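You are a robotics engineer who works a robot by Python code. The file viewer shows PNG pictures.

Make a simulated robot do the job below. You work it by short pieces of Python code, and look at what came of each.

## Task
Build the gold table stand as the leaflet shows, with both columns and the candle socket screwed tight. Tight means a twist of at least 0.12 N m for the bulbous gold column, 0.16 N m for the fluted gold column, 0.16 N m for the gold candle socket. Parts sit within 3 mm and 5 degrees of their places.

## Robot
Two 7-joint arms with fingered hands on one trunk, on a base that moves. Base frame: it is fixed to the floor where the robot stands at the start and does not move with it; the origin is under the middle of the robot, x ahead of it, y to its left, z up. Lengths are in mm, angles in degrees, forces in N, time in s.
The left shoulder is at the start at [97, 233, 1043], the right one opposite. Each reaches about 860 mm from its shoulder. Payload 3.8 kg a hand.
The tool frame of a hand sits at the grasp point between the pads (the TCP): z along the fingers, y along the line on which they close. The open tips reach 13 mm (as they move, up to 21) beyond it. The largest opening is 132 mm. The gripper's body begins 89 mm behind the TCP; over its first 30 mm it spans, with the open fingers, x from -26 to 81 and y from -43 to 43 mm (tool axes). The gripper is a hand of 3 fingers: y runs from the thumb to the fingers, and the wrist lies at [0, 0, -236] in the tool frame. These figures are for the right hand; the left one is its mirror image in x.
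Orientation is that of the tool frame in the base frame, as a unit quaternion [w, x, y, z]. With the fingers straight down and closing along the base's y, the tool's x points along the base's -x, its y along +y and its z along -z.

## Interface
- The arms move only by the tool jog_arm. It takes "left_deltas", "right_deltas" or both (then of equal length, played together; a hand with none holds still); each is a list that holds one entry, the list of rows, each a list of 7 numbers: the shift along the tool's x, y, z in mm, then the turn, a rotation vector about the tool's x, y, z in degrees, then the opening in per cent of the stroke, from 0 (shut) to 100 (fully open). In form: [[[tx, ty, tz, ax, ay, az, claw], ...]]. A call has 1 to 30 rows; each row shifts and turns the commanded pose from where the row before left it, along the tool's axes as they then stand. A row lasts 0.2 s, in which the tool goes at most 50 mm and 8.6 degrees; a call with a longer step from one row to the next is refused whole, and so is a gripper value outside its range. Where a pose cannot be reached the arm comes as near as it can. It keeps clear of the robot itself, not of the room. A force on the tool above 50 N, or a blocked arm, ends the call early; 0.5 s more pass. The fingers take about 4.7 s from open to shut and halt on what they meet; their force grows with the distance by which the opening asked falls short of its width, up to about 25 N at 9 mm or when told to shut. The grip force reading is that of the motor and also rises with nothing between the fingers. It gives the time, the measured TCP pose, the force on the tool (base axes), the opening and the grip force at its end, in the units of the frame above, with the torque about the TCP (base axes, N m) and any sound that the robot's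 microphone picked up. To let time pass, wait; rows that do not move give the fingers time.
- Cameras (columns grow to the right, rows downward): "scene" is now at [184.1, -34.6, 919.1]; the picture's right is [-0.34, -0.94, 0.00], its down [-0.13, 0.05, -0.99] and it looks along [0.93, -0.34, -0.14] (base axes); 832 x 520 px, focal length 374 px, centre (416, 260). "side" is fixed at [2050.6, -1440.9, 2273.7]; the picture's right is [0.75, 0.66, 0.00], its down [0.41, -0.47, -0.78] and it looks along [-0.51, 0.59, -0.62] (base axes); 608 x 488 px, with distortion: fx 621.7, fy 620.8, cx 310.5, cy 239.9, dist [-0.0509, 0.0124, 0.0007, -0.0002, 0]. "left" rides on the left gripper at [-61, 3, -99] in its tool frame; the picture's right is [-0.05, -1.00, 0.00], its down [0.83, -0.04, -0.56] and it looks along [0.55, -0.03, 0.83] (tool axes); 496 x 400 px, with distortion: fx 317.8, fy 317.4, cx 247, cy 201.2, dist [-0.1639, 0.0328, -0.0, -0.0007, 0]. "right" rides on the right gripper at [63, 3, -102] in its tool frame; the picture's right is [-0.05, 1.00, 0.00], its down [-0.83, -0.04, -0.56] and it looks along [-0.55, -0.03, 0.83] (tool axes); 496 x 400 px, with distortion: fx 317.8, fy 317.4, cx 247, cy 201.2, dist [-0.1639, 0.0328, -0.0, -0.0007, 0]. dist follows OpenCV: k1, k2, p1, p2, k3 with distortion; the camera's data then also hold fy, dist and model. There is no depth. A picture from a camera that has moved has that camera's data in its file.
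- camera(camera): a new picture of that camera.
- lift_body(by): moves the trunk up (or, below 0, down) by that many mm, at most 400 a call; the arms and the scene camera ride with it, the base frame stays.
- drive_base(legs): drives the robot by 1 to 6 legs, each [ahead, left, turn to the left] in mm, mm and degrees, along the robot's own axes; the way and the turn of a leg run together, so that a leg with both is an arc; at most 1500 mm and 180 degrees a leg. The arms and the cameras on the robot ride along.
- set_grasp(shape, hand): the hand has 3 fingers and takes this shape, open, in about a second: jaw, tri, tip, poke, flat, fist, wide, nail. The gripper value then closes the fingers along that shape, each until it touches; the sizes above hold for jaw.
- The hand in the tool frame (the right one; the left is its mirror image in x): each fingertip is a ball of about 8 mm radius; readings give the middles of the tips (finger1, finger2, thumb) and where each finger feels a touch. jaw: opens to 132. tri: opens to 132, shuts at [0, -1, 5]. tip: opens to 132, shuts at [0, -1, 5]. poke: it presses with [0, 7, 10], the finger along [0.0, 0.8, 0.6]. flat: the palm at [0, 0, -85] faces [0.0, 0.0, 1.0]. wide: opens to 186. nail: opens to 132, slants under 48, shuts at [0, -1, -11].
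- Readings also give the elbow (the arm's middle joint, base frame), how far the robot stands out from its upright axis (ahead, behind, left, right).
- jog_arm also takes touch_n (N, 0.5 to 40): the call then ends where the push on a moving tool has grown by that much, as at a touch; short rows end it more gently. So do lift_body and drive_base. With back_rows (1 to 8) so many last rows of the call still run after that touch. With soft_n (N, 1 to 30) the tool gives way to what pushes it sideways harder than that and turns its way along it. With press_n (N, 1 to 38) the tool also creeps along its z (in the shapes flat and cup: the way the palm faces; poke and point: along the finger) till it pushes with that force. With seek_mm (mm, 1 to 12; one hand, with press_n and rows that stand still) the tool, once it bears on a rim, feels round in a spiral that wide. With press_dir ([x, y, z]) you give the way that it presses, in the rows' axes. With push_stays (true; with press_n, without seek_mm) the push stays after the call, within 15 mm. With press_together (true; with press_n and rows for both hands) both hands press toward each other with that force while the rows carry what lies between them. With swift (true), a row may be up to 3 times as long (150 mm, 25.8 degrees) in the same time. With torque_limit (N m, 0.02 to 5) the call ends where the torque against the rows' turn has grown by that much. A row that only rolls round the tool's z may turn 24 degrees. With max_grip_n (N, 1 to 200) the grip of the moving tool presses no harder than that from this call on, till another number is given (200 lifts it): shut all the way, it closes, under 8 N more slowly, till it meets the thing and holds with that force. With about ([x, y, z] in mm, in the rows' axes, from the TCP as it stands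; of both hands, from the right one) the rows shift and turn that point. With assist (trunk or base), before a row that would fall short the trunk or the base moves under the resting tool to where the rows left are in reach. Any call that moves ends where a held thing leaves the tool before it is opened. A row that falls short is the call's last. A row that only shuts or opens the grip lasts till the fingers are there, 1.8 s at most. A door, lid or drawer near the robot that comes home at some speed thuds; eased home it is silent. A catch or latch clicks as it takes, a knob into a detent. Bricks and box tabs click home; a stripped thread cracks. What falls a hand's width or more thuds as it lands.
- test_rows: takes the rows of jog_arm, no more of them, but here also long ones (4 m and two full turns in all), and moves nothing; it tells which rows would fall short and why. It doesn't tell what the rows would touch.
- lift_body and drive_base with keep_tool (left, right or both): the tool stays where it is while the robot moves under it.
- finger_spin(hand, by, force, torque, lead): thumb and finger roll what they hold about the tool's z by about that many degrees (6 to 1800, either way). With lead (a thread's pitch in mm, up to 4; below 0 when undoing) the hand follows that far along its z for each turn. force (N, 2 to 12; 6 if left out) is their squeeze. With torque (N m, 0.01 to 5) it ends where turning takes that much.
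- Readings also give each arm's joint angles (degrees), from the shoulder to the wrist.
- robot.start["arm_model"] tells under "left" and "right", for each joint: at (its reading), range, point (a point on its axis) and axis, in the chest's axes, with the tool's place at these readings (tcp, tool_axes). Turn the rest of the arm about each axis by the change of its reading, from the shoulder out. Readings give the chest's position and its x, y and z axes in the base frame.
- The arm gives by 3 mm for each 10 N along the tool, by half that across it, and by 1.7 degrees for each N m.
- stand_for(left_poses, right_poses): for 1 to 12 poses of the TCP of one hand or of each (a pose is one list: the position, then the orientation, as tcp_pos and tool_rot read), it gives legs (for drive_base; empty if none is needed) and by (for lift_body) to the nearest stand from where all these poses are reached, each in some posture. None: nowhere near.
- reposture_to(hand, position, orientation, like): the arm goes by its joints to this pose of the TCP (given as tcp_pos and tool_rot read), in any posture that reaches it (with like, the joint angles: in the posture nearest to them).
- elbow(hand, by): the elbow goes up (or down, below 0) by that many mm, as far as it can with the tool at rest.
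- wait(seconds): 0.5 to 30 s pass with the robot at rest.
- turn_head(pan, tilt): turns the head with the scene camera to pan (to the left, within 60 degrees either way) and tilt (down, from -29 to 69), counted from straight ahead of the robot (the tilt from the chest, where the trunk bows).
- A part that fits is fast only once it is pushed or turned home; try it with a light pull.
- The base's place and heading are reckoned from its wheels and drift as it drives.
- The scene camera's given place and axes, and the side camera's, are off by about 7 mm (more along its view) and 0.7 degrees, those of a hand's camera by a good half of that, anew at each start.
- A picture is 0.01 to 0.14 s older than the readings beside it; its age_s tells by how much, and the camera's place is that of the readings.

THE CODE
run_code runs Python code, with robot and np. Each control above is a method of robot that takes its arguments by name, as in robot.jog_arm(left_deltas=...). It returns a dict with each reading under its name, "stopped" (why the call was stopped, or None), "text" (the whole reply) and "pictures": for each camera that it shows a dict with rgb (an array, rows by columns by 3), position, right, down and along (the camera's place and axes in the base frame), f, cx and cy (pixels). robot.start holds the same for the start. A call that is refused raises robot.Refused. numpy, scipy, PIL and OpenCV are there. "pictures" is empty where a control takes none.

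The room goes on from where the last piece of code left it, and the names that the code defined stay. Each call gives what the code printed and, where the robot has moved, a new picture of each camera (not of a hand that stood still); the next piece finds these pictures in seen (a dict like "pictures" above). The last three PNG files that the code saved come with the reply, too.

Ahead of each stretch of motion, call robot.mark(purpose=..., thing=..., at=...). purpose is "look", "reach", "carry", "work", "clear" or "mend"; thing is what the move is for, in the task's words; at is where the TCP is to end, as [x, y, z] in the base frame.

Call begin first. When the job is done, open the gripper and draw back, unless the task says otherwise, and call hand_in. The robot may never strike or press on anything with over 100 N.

Request:
begin()

```text
The code runs in /workdir/runs/start0.
clock: 0.0
left_tcp_pos: [509.6, 110.0, 1022.6]
left_tool_rot: [0.0, 0.0, 1.0, 0.0]
left_wrist_force: [-0.3, -1.2, 0.5]
left_moment: [-0.01, -0.02, -0.01]
left_gripper_width: 131.9
left_grip_force: 0.1
left_shape: jaw
left_fingertips: [[-12.3, 74.1, 5.0], [11.3, 73.9, 5.2], [0.4, -75.0, 3.9]]
left_joint angles: [126.2, 53.9, -55.1, 89.4, -76.4, 115.2, -20.9]
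left_elbow: [388.4, 345.5, 1125.3]
right_tcp_pos: [363.8, -247.5, 1129.0]
right_tool_rot: [0.0, 0.0, 1.0, 0.001]
right_wrist_force: [1.1, 0.4, -0.5]
right_moment: [-0.03, 0.01, -0.01]
right_gripper_width: 131.9
right_grip_force: 0.0
right_shape: jaw
right_fingertips: [[11.6, 74.2, 4.7], [-11.8, 74.7, 5.0], [-0.6, -74.9, 3.9]]
right_joint angles: [163.4, 87.0, -84.0, 107.5, 133.2, -115.2, -26.0]
right_elbow: [231.0, -470.6, 1220.3]
trunk travel left (down, up): [-335.0, 147.0]
robot x, y, heading: [-2.3, -0.7, -0.0]
stands out: [597.0, 281.0, 422.0, 538.0]
chest position: [50.5, -0.9, 1034.7]
chest axes: [[0.8637, 0.0, -0.504], [0.0, 1.0, 0.0], [0.504, 0.0, 0.8637]]
head pan, tilt: [-20.1, 8.1]
at 0 s; pictures: scene, right, left, side
```

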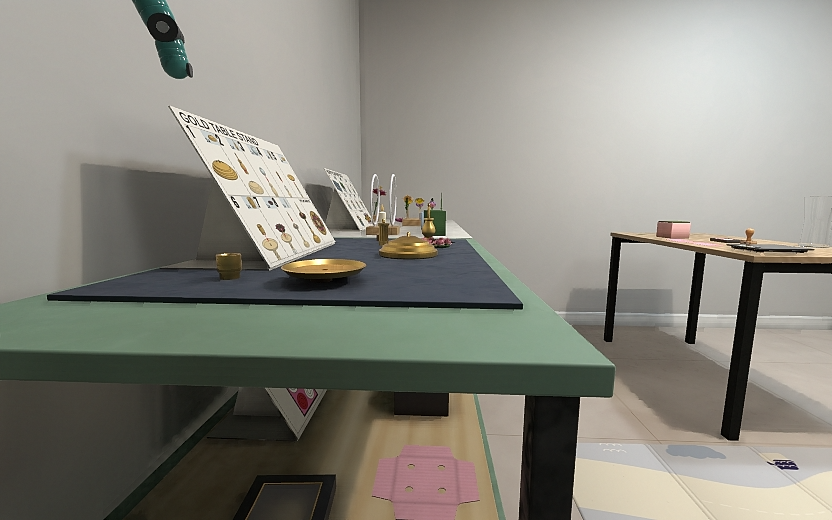

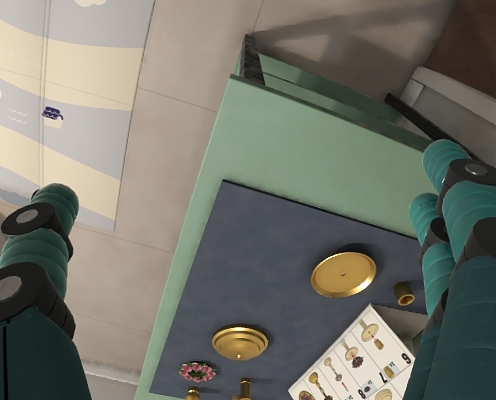

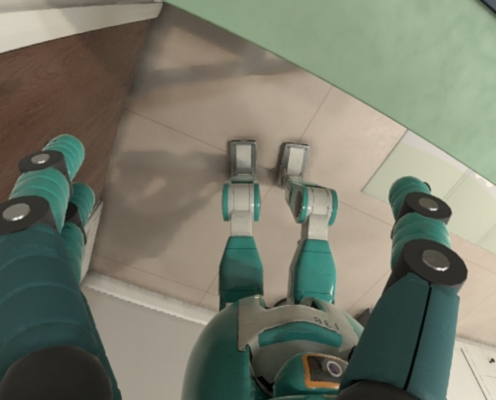

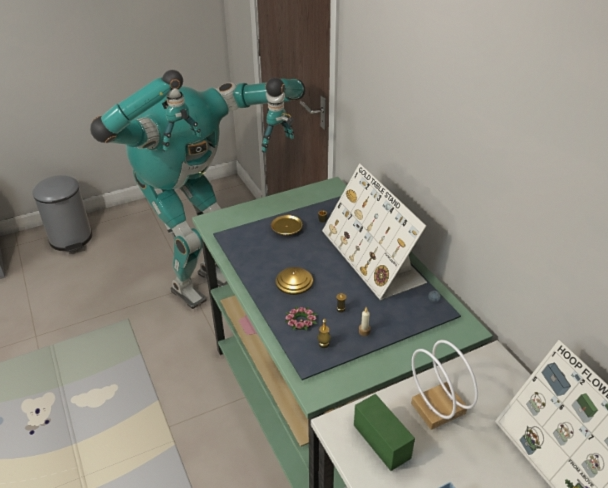

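```python
import cv2, json
from PIL import Image
s=robot.start
print({k:(v if k not in('pictures','text') else None) for k,v in s.items()})
for k,p in s['pictures'].items():
    print(k,{a:(b if a!='rgb' else b.shape) for a,b in p.items()})
def crop(p,box,z,name):
    im=p['rgb'] if isinstance(p,dict) else p
    x0,y0,x1,y1=box
    Image.fromarray(im[y0:y1,x0:x1]).resize((int((x1-x0)*z),int((y1-y0)*z)),Image.BICUBIC).save(name)
crop(s['pictures']['side'],(190,140,510,420),4,'a.png')
crop(s['pictures']['scene'],(150,90,480,310),4,'b.png')
crop(s['pictures']['right'],(150,220,440,400),4,'c.png')
```

```text
{'stopped': None, 'text': None, 'clock': 0.0, 'left_tcp_pos': [509.6, 110.0, 1022.6], 'left_tool_rot': [0.0, 0.0, 1.0, 0.0], 'left_wrist_force': [-0.3, -1.2, 0.5], 'left_moment': [-0.01, -0.02, -0.01], 'left_gripper_width': 131.9, 'left_grip_force': 0.1, 'left_shape': 'jaw', 'left_fingertips': [[-12.3, 74.1, 5.0], [11.3, 73.9, 5.2], [0.4, -75.0, 3.9]], 'left_joint angles': [126.2, 53.9, -55.1, 89.4, -76.4, 115.2, -20.9], 'left_elbow': [388.4, 345.5, 1125.3], 'right_tcp_pos': [363.8, -247.5, 1129.0], 'right_tool_rot': [0.0, 0.0, 1.0, 0.001], 'right_wrist_force': [1.1, 0.4, -0.5], 'right_moment': [-0.03, 0.01, -0.01], 'right_gripper_width': 131.9, 'right_grip_force': 0.0, 'right_shape': 'jaw', 'right_fingertips': [[11.6, 74.2, 4.7], [-11.8, 74.7, 5.0], [-0.6, -74.9, 3.9]], 'right_joint angles': [163.4, 87.0, -84.0, 107.5, 133.2, -115.2, -26.0], 'right_elbow': [231.0, -470.6, 1220.3], 'trunk travel left (down, up)': [-335.0, 147.0], 'robot x, y, heading': [-2.3, -0.7, -0.0], 'stands out': [597.0, 281.0, 422.0, 538.0], 'chest position': [50.5, -0.9, 1034.7], 'chest axes': [[0.8637, 0.0, -0.504], [0.0, 1.0, 0.0], [0.504, 0.0, 0.8637]], 'head pan, tilt': [-20.1, 8.1], 'pictures':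 None, 'arm_model': {'left': {'at': [126.24, 53.93, -55.14, 89.36, -76.38, 115.16, -20.94], 'range': [[-66.0, 170.0], [-23.0, 147.0], [-147.0, 147.0], [2.0, 144.0], [-164.0, 164.0], [-115.0, 115.0], [-172.0, 172.0]], 'point': [[20.0, 173.9, 0.0], [36.5, 233.3, 31.0], [99.0, 275.0, 91.9], [246.6, 347.3, 249.4], [271.9, 279.8, 318.3], [285.1, 108.8, 425.7], [312.8, 108.8, 378.1]], 'axis': [[0.0, -0.9553, -0.2955], [-0.5911, -0.2384, 0.7706], [-0.6464, -0.4315, -0.6293], [0.7608, -0.3018, -0.5745], [-0.0653, 0.8452, -0.5304], [0.8066, 0.3576, 0.4706], [-0.5039, 0.0001, 0.8637]], 'slides': [False, False, False, False, False, False, False], 'tcp': [404.2, 108.8, 221.5], 'tool_axes': [[-0.8637, -0.0001, -0.5039], [-0.0001, 1.0, -0.0001], [0.5039, -0.0001, -0.8637]]}, 'right': {'at': [163.44, 87.02, -83.96, 107.55, 133.22, -115.17, -25.96], 'range': [[-66.0, 170.0], [-23.0, 147.0], [-147.0, 147.0], [2.0, 144.0], [-164.0, 164.0], [-115.0, 115.0], [-172.0, 172.0]], 'point': [[20.0, -173.9, 0.0], [25.8, -231.1, 38.2], [35.3, -308.4, 95.5], [62.4, -471.0, 252.5], [78.8, -410.6, 330.2], [104.7, -245.9, 444.9], [132.4, -245.9, 397.4]], 'axis': [[0.0, -0.9553, 0.2955], [0.9585, -0.0842, -0.2723], [0.0983, -0.7991, 0.5932], [-0.9814, 0.0211, 0.1911], [0.1278, 0.8138, 0.5668], [0.7766, -0.4376, 0.4532], [0.504, -0.0001, -0.8637]], 'slides': [False, False, False, False, False, False, False], 'tcp': [223.8, -245.9, 240.8], 'tool_axes': [[-0.8637, -0.0001, -0.504], [0.0, 1.0, -0.0001], [0.504, -0.0001, -0.8637]]}}}
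scene {'position': array([184.1, -34.6, 919.1]), 'right': array([-0.3431, -0.9393,  0.    ]), 'down': array([-0.1328,  0.0485, -0.99  ]), 'along': array([ 0.9299, -0.3397, -0.1413]), 'f': 373.6, 'cx': 416.0, 'cy': 260.0, 'age_s': 0.034, 'rgb': (520, 832, 3)}
right {'position': array([ 300.8, -241.2, 1231.9]), 'right': array([ 0.0523,  0.9987, -0.0016]), 'down': array([ 0.8303, -0.0426,  0.5556]), 'along': array([ 0.5547, -0.0304, -0.8314]), 'f': 317.8, 'cx': 247.0, 'cy': 201.2, 'fy': 317.4, 'dist': array([-0.1639,  0.0328, -0.    , -0.0007,  0.    ]), 'model': 'radial', 'age_s': 0.031, 'rgb': (400, 496, 3)}
left {'position': array([ 572.2,  110.4, 1120.2]), 'right': array([ 5.170e-02, -9.986e-01,  4.000e-04]), 'down': array([-0.83  , -0.0428,  0.5561]), 'along': array([-0.5553, -0.0291, -0.8311]), 'f': 317.8, 'cx': 247.0, 'cy': 201.2, 'fy': 317.4, 'dist': array([-0.1639,  0.0328, -0.    , -0.0007,  0.    ]), 'model': 'radial', 'age_s': 0.053, 'rgb': (400, 496, 3)}
side {'position': array([ 2050.6, -1440.9,  2273.7]), 'right': array([0.7541, 0.6568, 0.    ]), 'down': array([ 0.409 , -0.4696, -0.7825]), 'along': array([-0.5139,  0.59  , -0.6227]), 'f': 621.7, 'cx': 310.5, 'cy': 239.9, 'fy': 620.8, 'dist': array([-0.0509,  0.0124,  0.0007, -0.0002,  0.    ]), 'model': 'radial', 'age_s': 0.052, 'rgb': (488, 608, 3)}
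at 0 s; pictures: a.png, b.png, c.png
```

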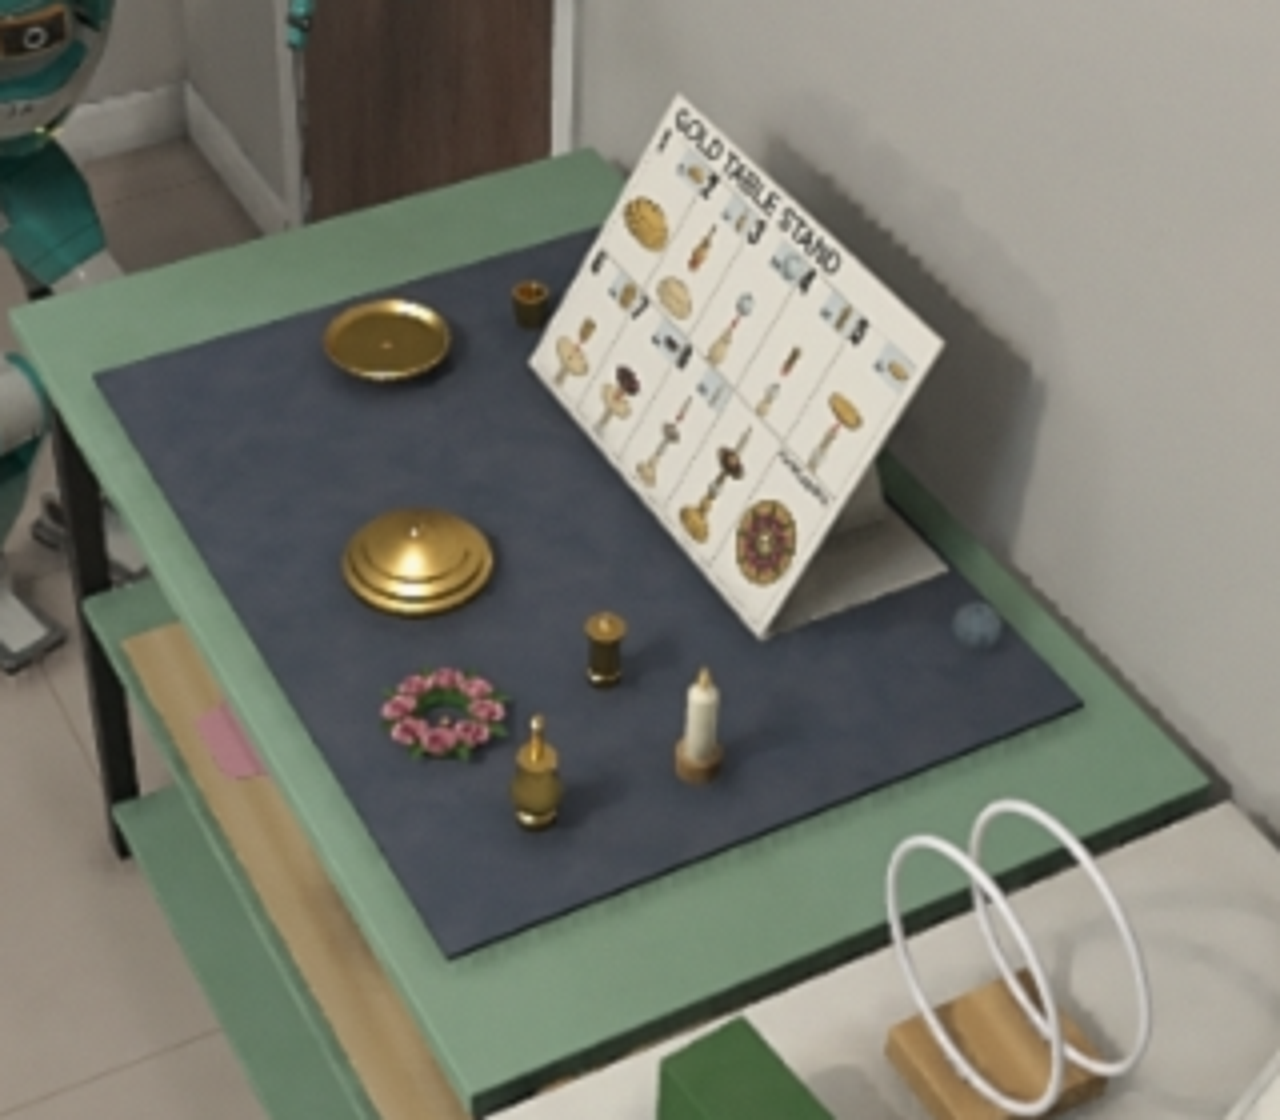

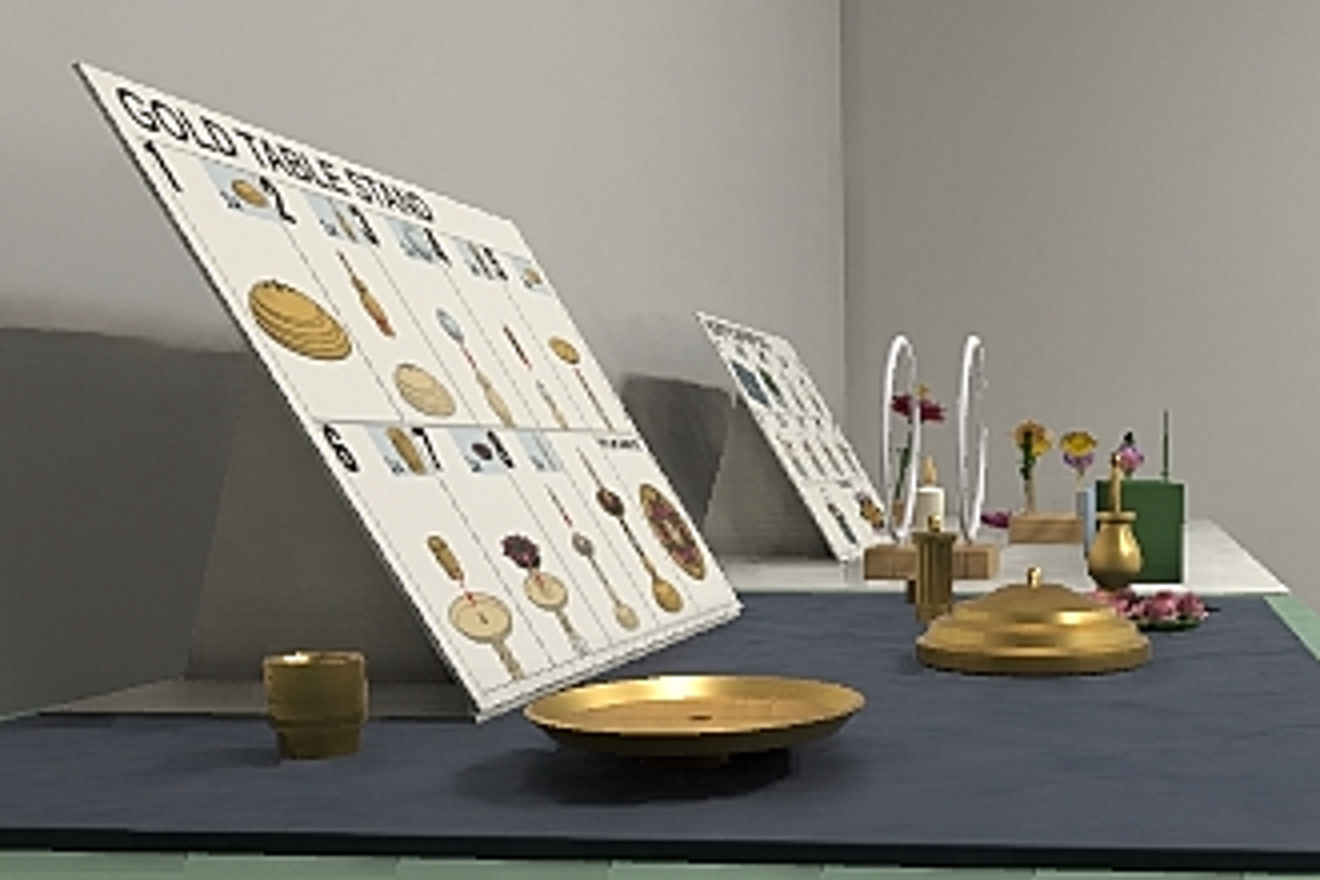

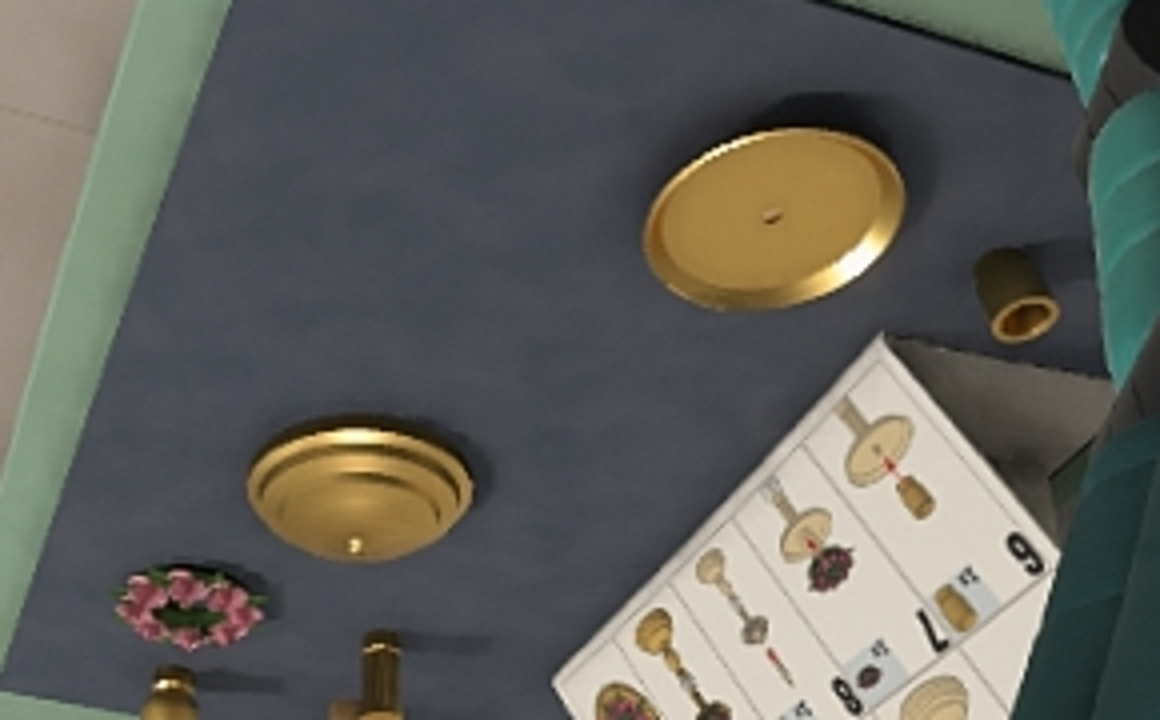

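```python
from scipy.spatial.transform import Rotation as Rot
def Kd(p):
    K=np.array([[p['f'],0,p['cx']],[0,p.get('fy',p['f']),p['cy']],[0,0,1.]])
    return K,np.array(p.get('dist',np.zeros(5)),float)
def ray(p,uv):
    K,d=Kd(p)
    x=cv2.undistortPointsIter(np.array([[uv]],float),K,d,None,None,(3,50,1e-9))[0,0]
    v=np.array(p['right'])*x[0]+np.array(p['down'])*x[1]+np.array(p['along'])
    return np.array(p['position'],float),v/np.linalg.norm(v)
def onz(p,uv,z):
    o,v=ray(p,uv); return o+v*(z-o[2])/v[2]
def proj(p,X):
    X=np.atleast_2d(np.array(X,float))-np.array(p['position'])
    c=np.stack([X@p['right'],X@p['down'],X@p['along']],1)
    K,d=Kd(p)
    r=cv2.projectPoints(c,np.zeros(3),np.zeros(3),K,d)[0][:,0]
    return r if len(r)>1 else r[0]
def tri(*obs):
    A=np.zeros((3,3));b=np.zeros(3);rs=[]
    for p,uv in obs:
        o,v=ray(p,uv);M=np.eye(3)-np.outer(v,v);A+=M;b+=M@o;rs.append((o,M))
    X=np.linalg.solve(A,b)
    return X.round(1),[round(float(np.linalg.norm(M@(X-o))),1) for o,M in rs]
P0=s['pictures'];sc,sd,rc=P0['scene'],P0['side'],P0['right']
A=lambda x,y:(190+x/4-.5,140+y/4-.5)
B=lambda x,y:(150+x/4-.5,90+y/4-.5)
C=lambda x,y:(150+x/4-.5,220+y/4-.5)
print('mat corner',tri((sd,A(95,375)),(sc,(522,305)),(rc,(222,180))))
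print('table corner',tri((sd,A(10,312)),(sc,(614,366)),(rc,(230,77))))
print('dish',tri((sd,A(387,345)),(sc,B(700,716)),(rc,C(771,216))))
print('foot stud',tri((sd,A(415,525)),(sc,B(1035,568)),(rc,C(354,546))))
print('socket top',tri((sd,A(530,291)),(sc,B(315,657)),(rc,C(1025,318))))
print('leaflet bl',tri((sd,A(530,362)),(sc,B(478,720)),(rc,C(882,335))))
print('leaflet br',tri((sd,A(763,637)),(sc,B(742,607)),(rc,C(553,682))))
print('leaflet tl',tri((sd,A(678,95)),(sc,B(78,63))))
print('leaflet tr',tri((sd,A(944,342)),(sc,B(512,218))))
print('bulb top',tri((sd,A(538,716)),(sc,B(1117,453))))
print('flut top',tri((sd,A(605,617)),(sc,B(935,518))))
print('candle top',tri((sd,A(705,668)),(sc,B(930,455))))
for n,uv in dict(tc1=(10,312),tc2=(590,148),tc3=(1215,785),tc4=(470,1100),m1=(95,375),m3=(1082,705),m4=(449,957),ball=(977,632),wreath=(445,718),bulb=(535,818),flut=(603,678),cand=(698,770),foot=(418,575),dish=(388,355)).items():
    print(n,onz(sd,A(*uv),830).round(0))
```

```text
mat corner (array([ 537.8, -285.8,  813.5]), [13.0, 9.2, 6.6])
table corner (array([ 387.7, -262.2,  804.8]), [10.2, 6.8, 6.6])
dish (array([738. , -87. , 833.7]), [11.5, 8.2, 3.4])
foot stud (array([ 956.6, -291.2,  867.6]), [13.5, 7.5, 6.3])
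socket top (array([804.7,  46.5, 853.6]), [12.4, 8.5, 4.5])
leaflet bl (array([850.1,  -7.8, 820.7]), [13.3, 9.4, 3.9])
leaflet br (array([1239.9, -170.8,  825.4]), [13.0, 8.6, 6.0])
leaflet tl (array([ 917.3,  126.6, 1087.5]), [6.3, 6.3])
leaflet tr (array([1304. ,  -37.5, 1093.5]), [6.3, 6.3])
bulb top (array([1223.4, -443.7,  935.3]), [11.1, 11.1])
flut top (array([1167.7, -290.7,  891.7]), [10.3, 10.3])
candle top (array([1288.4, -320.5,  934.8]), [9.8, 9.8])
tc1 [ 417. -271.  830.]
tc2 [658. 331. 830.]
tc3 [1609.  -61.  830.]
tc4 [1361. -664.  830.]
m1 [ 555. -284.  830.]
m3 [1485.  -53.  830.]
m4 [1268. -581.  830.]
ball [1374.  -36.  830.]
wreath [1104. -402.  830.]
bulb [1228. -436.  830.]
flut [1171. -283.  830.]
cand [1292. -314.  830.]
foot [ 973. -290.  830.]
dish [743. -79. 830.]
at 0 s; pictures: none, as the robot has not moved
```

```python
th=np.radians(-22.6);U=np.array([np.cos(th),np.sin(th),0]);V=np.array([-np.sin(th),np.cos(th),0]);O=np.array([395,-260,0.]);Z=np.array([0,0,1.])
def T(X):
    X=np.array(X,float)-O; return np.array([X@U,X@V,X[2]]).round(1)
def W(u,v,z): return O+u*U+v*V+z*Z
for n,uv in dict(can=(68,243),matc=(130,320),mat2=(192,486),mat3=(0,360),wall1=(100,220),wall2=(235,185),leg=(220,352),foot=(190,300)).items():
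    X=onz(sd,uv,0);print(n,X.round(),T(X))
for uv in [(730,440),(608,341),(690,344)]:
    X=onz(sc,uv,0);print('other table',X.round(),T(X))
def quat(R):
    q=Rot.from_matrix(R).as_quat(); return [q[3],q[0],q[1],q[2]]
def mat(q): return Rot.from_quat([q[1],q[2],q[3],q[0]]).as_matrix()
def frame(z,y):
    z=np.array(z,float);z/=np.linalg.norm(z);y=np.array(y,float);y=y-z*(y@z);y/=np.linalg.norm(y)
    return np.stack([np.cross(y,z),y,z],1)
Rd=frame(-Z,-U)
pose=lambda p,R:[*map(float,p),*map(float,quat(R))]
for name,ps in dict(ball=[W(818,583,832)],work=[W(531,187,900),W(531,187,1200),W(833,152,880),W(723,271,870),W(846,290,900)]).items():
    r=robot.stand_for(right_poses=[pose(p,Rd) for p in ps]);print(name,r['text'])
```

```text
can [-882. -245.    0.] [-1185.1  -476.8     0. ]
matc [ -87. -381.    0.] [-398.9 -297.     0. ]
mat2 [ 847. -770.    0.] [ 613.2 -297.5    0. ]
mat3 [-339. -956.    0.] [-410.1 -924.4    0. ]
wall1 [-933.   11.    0.] [-1330.1  -259.9     0. ]
wall2 [-586.  826.    0.] [-1323.3   625.4     0. ]
leg [ 415. -224.    0.] [ 4.2 41.1  0. ]
foot [ 30. -84.   0.] [-404.2   22.3    0. ]
other table [ 1043. -1678.     0.] [ 1143.  -1060.6     0. ]
other table [ 2056. -2131.     0.] [ 2252.1 -1089.2     0. ]
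other table [ 1822. -2605.     0.] [ 2218.4 -1616.6     0. ]
ball legs: None
by: None
work legs: None
by: None
at 0 s; pictures: scene, side
```

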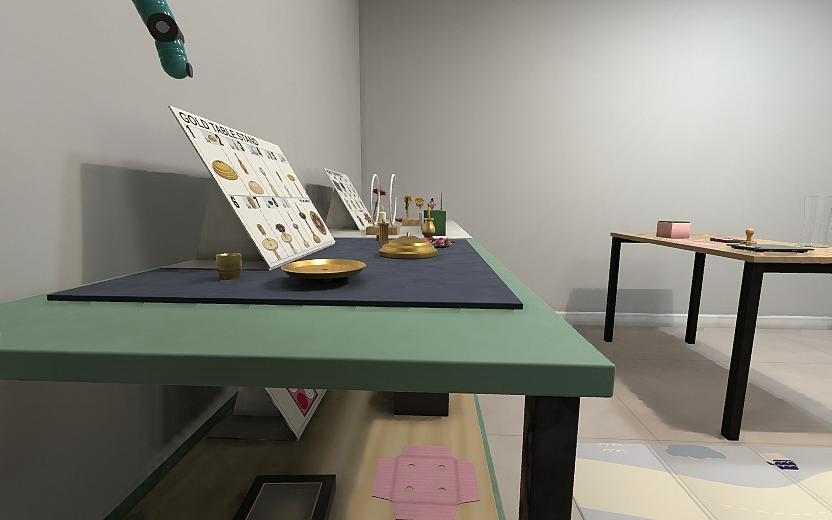

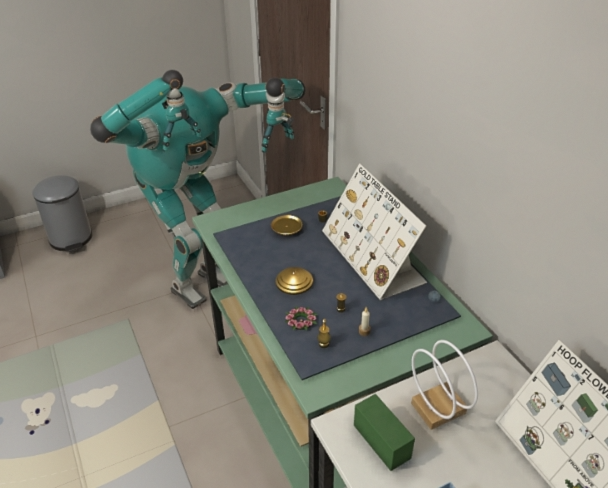

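```python
lc=P0['left']
print('R knee',tri((sd,(190,243)),(lc,(318,200))))
print('R toe',onz(sd,(200,305),10),onz(lc,(296,144),20))
print('shelf corner',tri((sd,A(85,600)),(rc,(247,35))))
crop(sd,(80,50,320,330),4,'a.png')
AM=s['arm_model']
def fk(hand,q):
    m=AM[hand];R=np.eye(3);t=np.zeros(3);pts=[]
    for i in range(7):
        a=np.array(m['axis'][i]);a=a/np.linalg.norm(a);p=np.array(m['point'][i])
        pts.append(R@p+t)
        Ri=Rot.from_rotvec(a*np.radians(q[i]-m['at'][i])).as_matrix()
        t=R@(p-Ri@p)+t;R=R@Ri
    return R@np.array(m['tcp'])+t,R@np.array(m['tool_axes']).T,np.array(pts)
def chest(r): return np.array(r['chest position']),np.array(r['chest axes']).T
cp,cR=chest(s)
for h in('left','right'):
    p,R,pts=fk(h,s[h+'_joint angles']);print(cR@p+cp,(cR@R).round(2),(pts@cR.T+cp).round())
```

```text
R knee (array([130.5, -97. , 443.2]), [2.2, 2.2])
R toe [106.97135645 -80.1765793   10.        ] [104.56319668 -98.25963091  20.        ]
shelf corner (array([ 385.1, -229.9,  390.7]), [19.8, 19.8])
[ 511.06162977  107.82893581 1022.09593922] [[-1.  0. -0.]
 [ 0.  1.  0.]
 [ 0.  0. -1.]] [[  68.  173. 1025.]
 [  98.  232. 1043.]
 [ 182.  274. 1064.]
 [ 389.  346. 1126.]
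 [ 446.  279. 1172.]
 [ 511.  108. 1258.]
 [ 511.  108. 1203.]]
[ 365.40382721 -246.98446996 1129.68988646] [[-1.  0. -0.]
 [ 0.  1. -0.]
 [ 0. -0. -1.]] [[  68. -175. 1025.]
 [  92. -232. 1055.]
 [ 129. -309. 1099.]
 [ 232. -472. 1221.]
 [ 285. -411. 1280.]
 [ 366. -247. 1366.]
 [ 366. -247. 1311.]]
at 0 s; pictures: a.png
```

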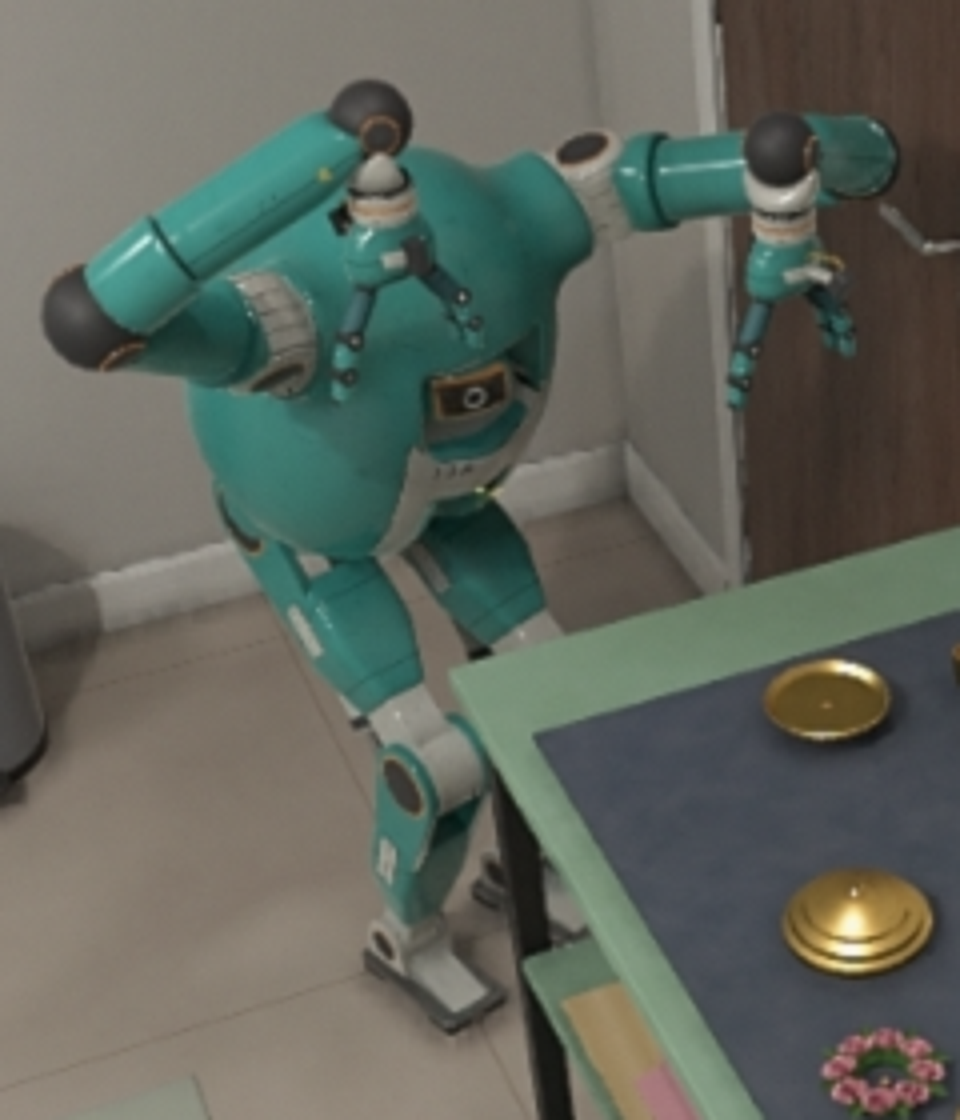

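```python
def leg(p0,h0,p1,h1):
    d=np.array(p1[:2])-np.array(p0[:2]);dh=np.radians(h1-h0);a=np.radians(h0)+dh/2
    k=1 if abs(dh)<1e-6 else (dh/2)/np.sin(dh/2)
    return [float(k*(d[0]*np.cos(a)+d[1]*np.sin(a))),float(k*(-d[0]*np.sin(a)+d[1]*np.cos(a))),float(h1-h0)]
p1=W(-150,-450,0);p2=W(570,-400,0)
legs=[leg([-2.3,-.7],0,p1,25),leg(p1,25,p2,67.4)];print(legs)
robot.mark(purpose='reach',thing='bulbous gold column',at=[1223,-440,890])
r=robot.drive_base(legs=legs);print(r['text'])
r=robot.turn_head(pan=0,tilt=8)
print(p2)
```

```text
[[-50.111788387044406, -626.0158174596243, 25.0], [314.104167935765, -668.3379070523068, 42.400000000000006]]
clock: 12.3
left_tcp_pos: [874.7, -337.1, 1022.5]
left_tool_rot: [0.0, -0.562, 0.827, 0.0]
left_wrist_force: [0.4, 0.1, -0.2]
left_moment: [0.0, 0.04, 0.01]
left_gripper_width: 131.9
left_grip_force: 0.0
left_shape: jaw
left_fingertips: [[-12.3, 74.1, 5.0], [11.3, 73.9, 5.2], [0.4, -75.0, 3.9]]
left_joint angles: [126.2, 53.9, -55.1, 89.4, -76.4, 115.2, -20.9]
left_elbow: [608.2, -362.3, 1121.3]
right_tcp_pos: [1149.5, -604.0, 1129.7]
right_tool_rot: [0.0, -0.562, 0.827, 0.0]
right_wrist_force: [-0.3, 0.2, -0.2]
right_moment: [0.02, 0.0, -0.02]
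right_gripper_width: 131.9
right_grip_force: 0.1
right_shape: jaw
right_fingertips: [[11.6, 74.2, 4.7], [-11.8, 74.7, 5.0], [-0.6, -74.9, 3.9]]
right_joint angles: [163.4, 87.0, -84.0, 107.6, 133.2, -115.2, -26.0]
right_elbow: [1309.3, -812.8, 1220.7]
trunk travel left (down, up): [-335.0, 147.0]
robot x, y, heading: [784.9, -851.5, 68.4]
stands out: [598.0, 281.0, 421.0, 538.0]
chest position: [803.7, -806.5, 1033.8]
chest axes: [[0.3198, 0.8023, -0.5041], [-0.9289, 0.3704, 0.0002], [0.1868, 0.4682, 0.8637]]
head pan, tilt: [-20.1, 8.1]
[ 767.51169469 -848.33242076    0.        ]
at 14 s; pictures: scene, right, left, side
```

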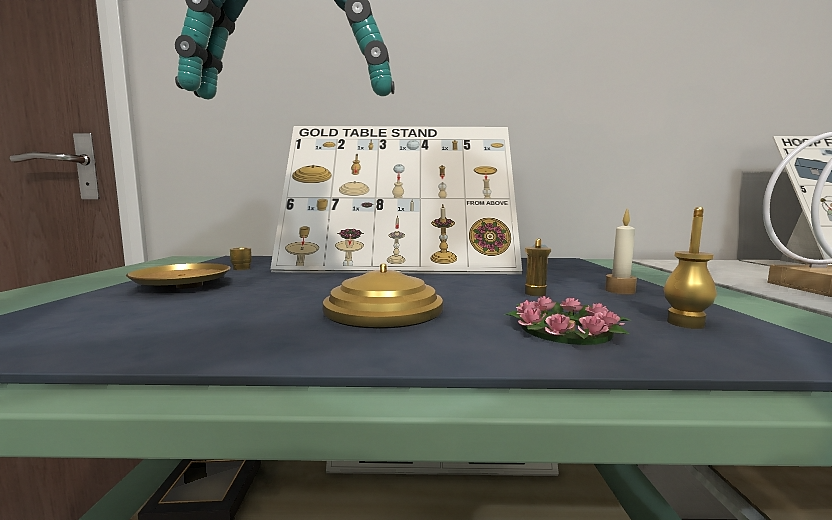

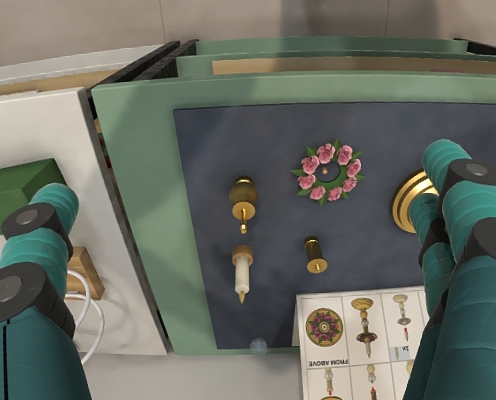

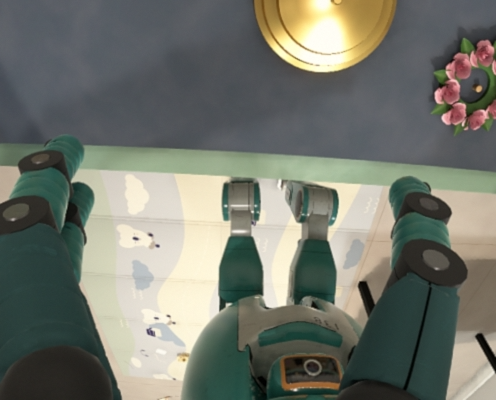

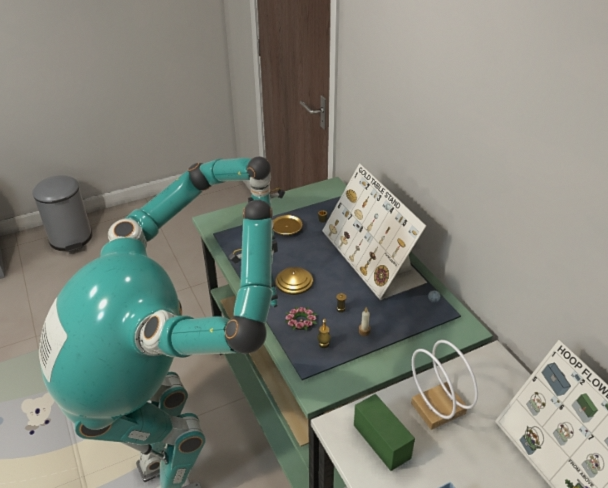

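```python
def shot(cam,n=4):
    ps=[robot.camera(camera=cam) for _ in range(n)]
    p=dict(ps[-1]['pictures'][cam]);p['rgb']=np.mean([q['pictures'][cam]['rgb'] for q in ps],0).round().astype(np.uint8)
    return p
P1={c:shot(c,5) for c in('scene','left','right','side')}
R1=r
crop(P1['scene'],(265,120,530,280),6,'a.png')
crop(P1['scene'],(490,195,740,355),6,'b.png')
crop(P1['right'],(200,120,400,380),5,'c.png')
print({a:b for a,b in P1['scene'].items() if a!='rgb'})
```

```text
{'position': array([ 857.1, -674.9,  919.4]), 'right': array([ 0.9285, -0.3713,  0.    ]), 'down': array([-0.0512, -0.128 , -0.9904]), 'along': array([ 0.3678,  0.9196, -0.1379]), 'f': 373.6, 'cx': 416.0, 'cy': 260.0, 'age_s': 0.026}
at 14 s; pictures: a.png, b.png, c.png
```

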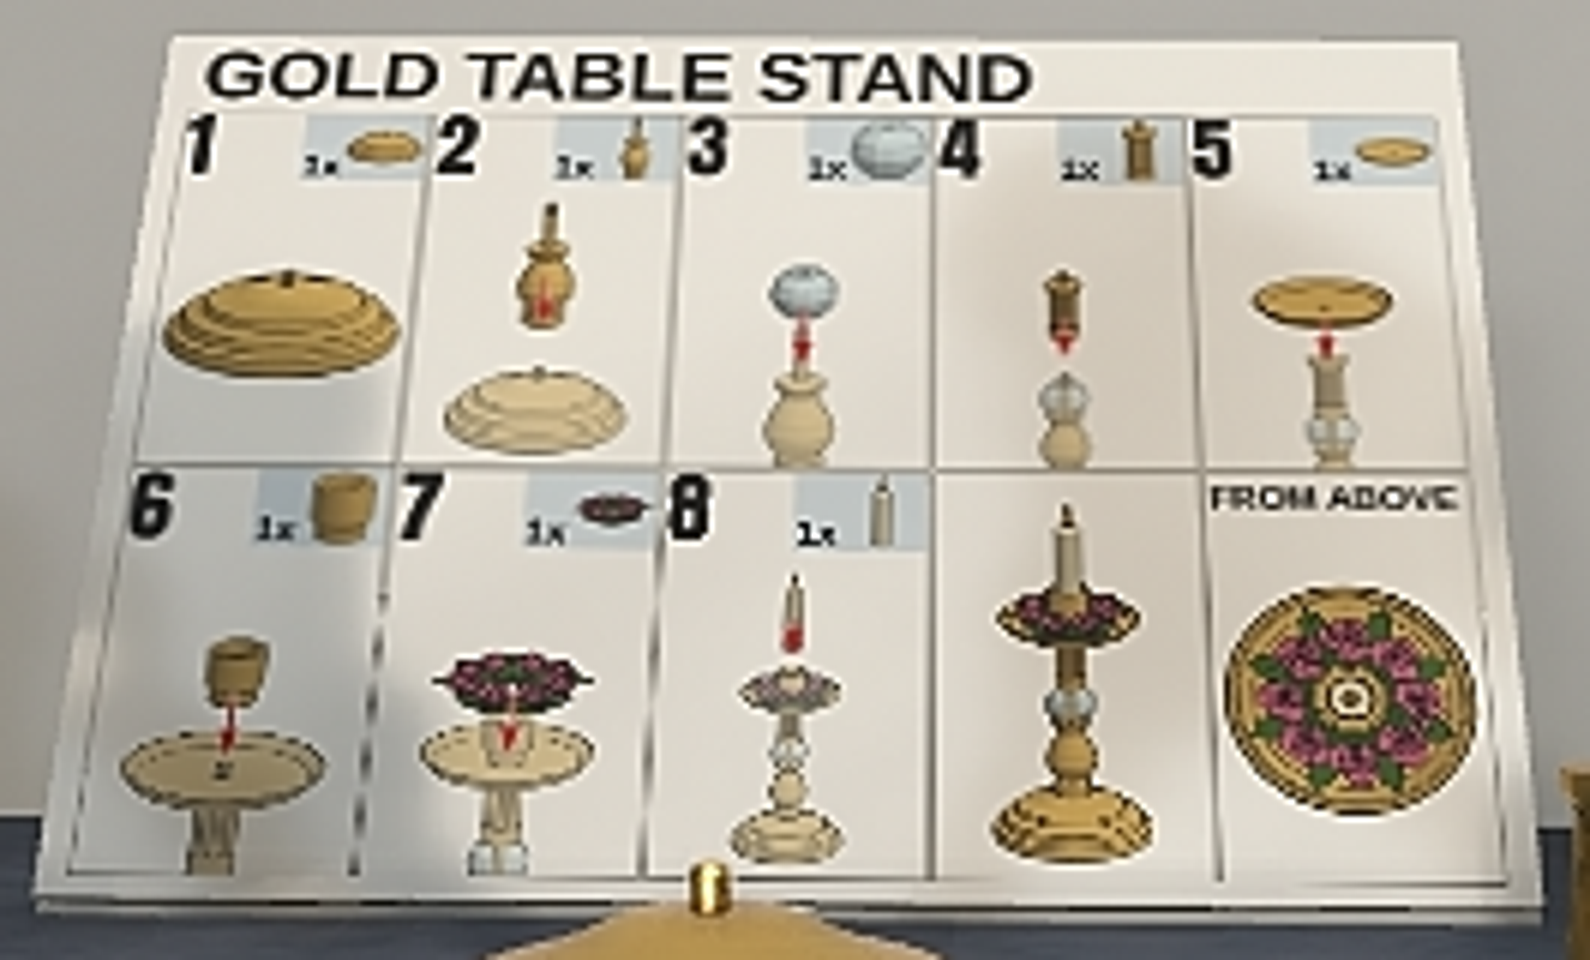

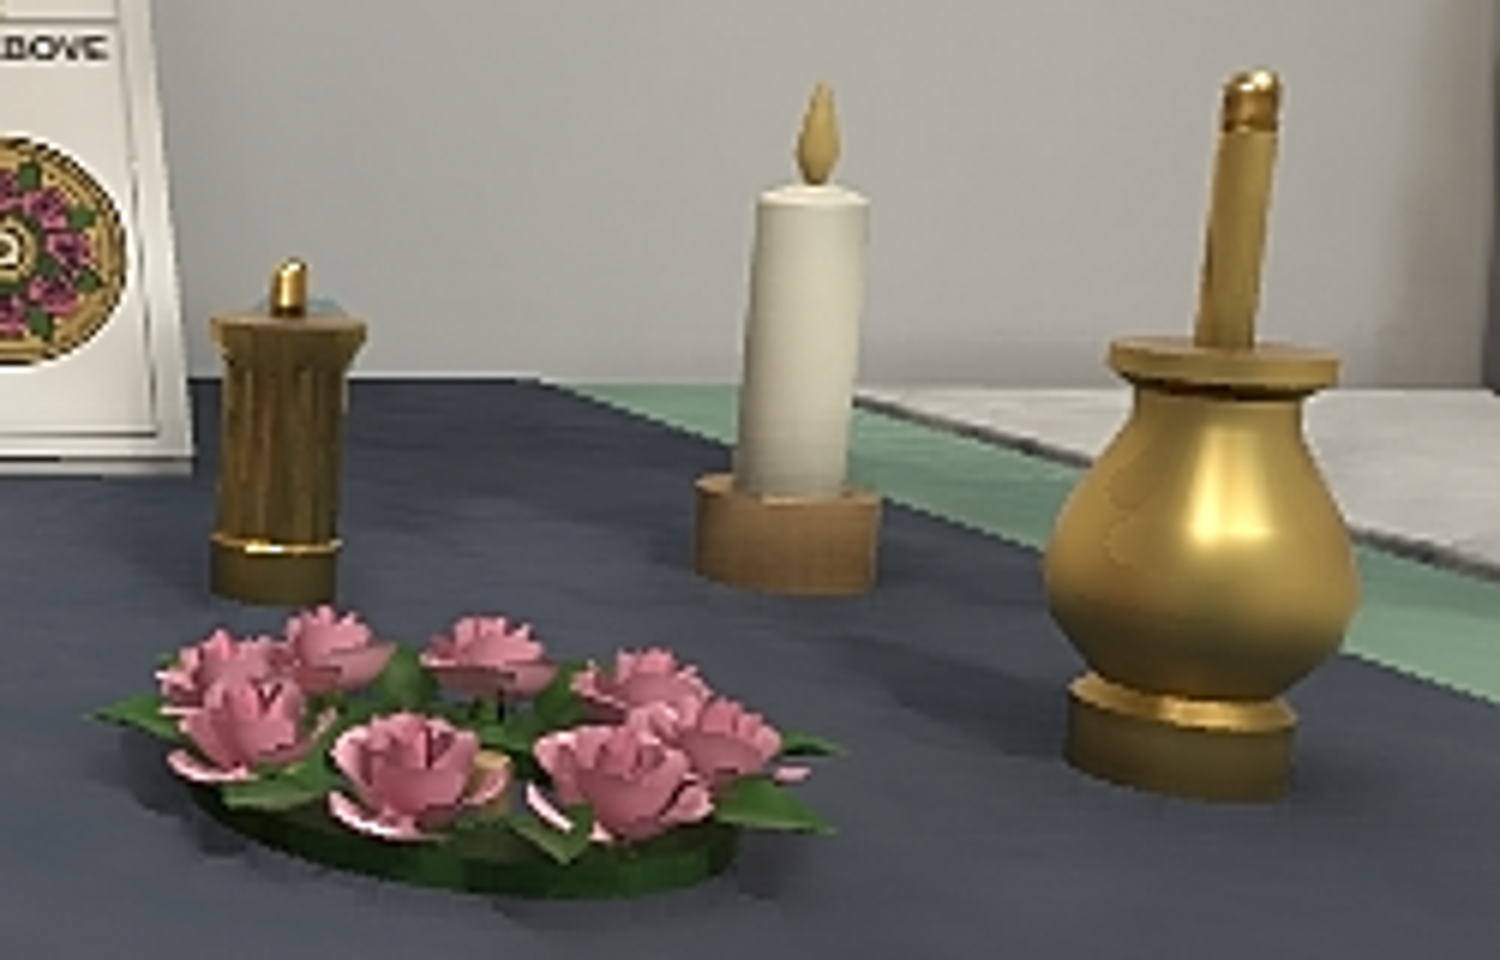

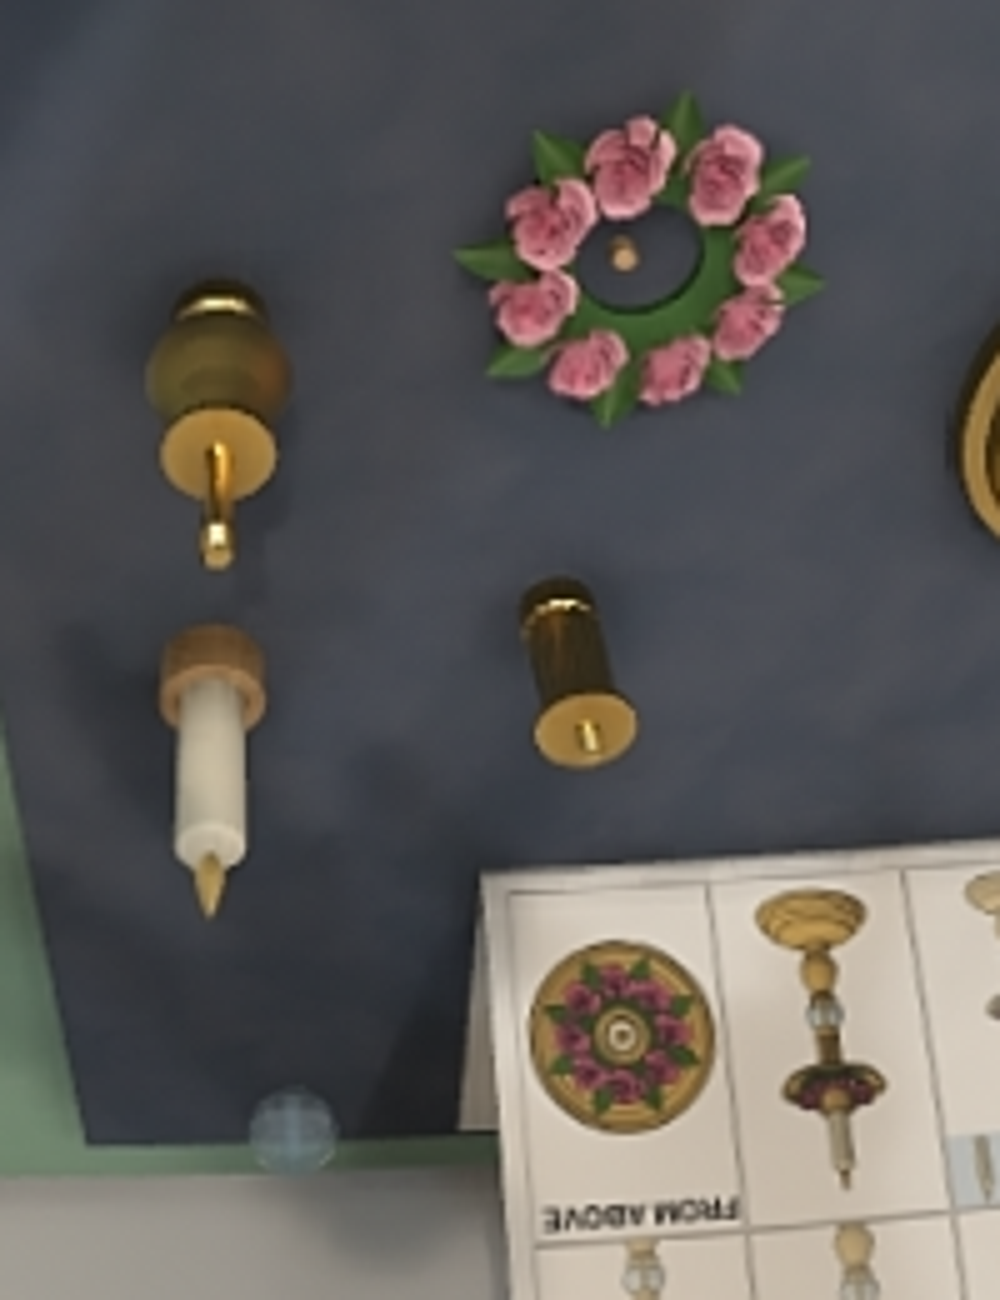

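```python
crop(P1['scene'],(110,230,460,340),4.5,'a.png')
crop(P1['left'],(240,0,496,150),6,'b.png')
crop(P1['scene'],(160,0,420,110),6,'c.png')
```

```text
at 14 s; pictures: a.png, b.png, c.png
```

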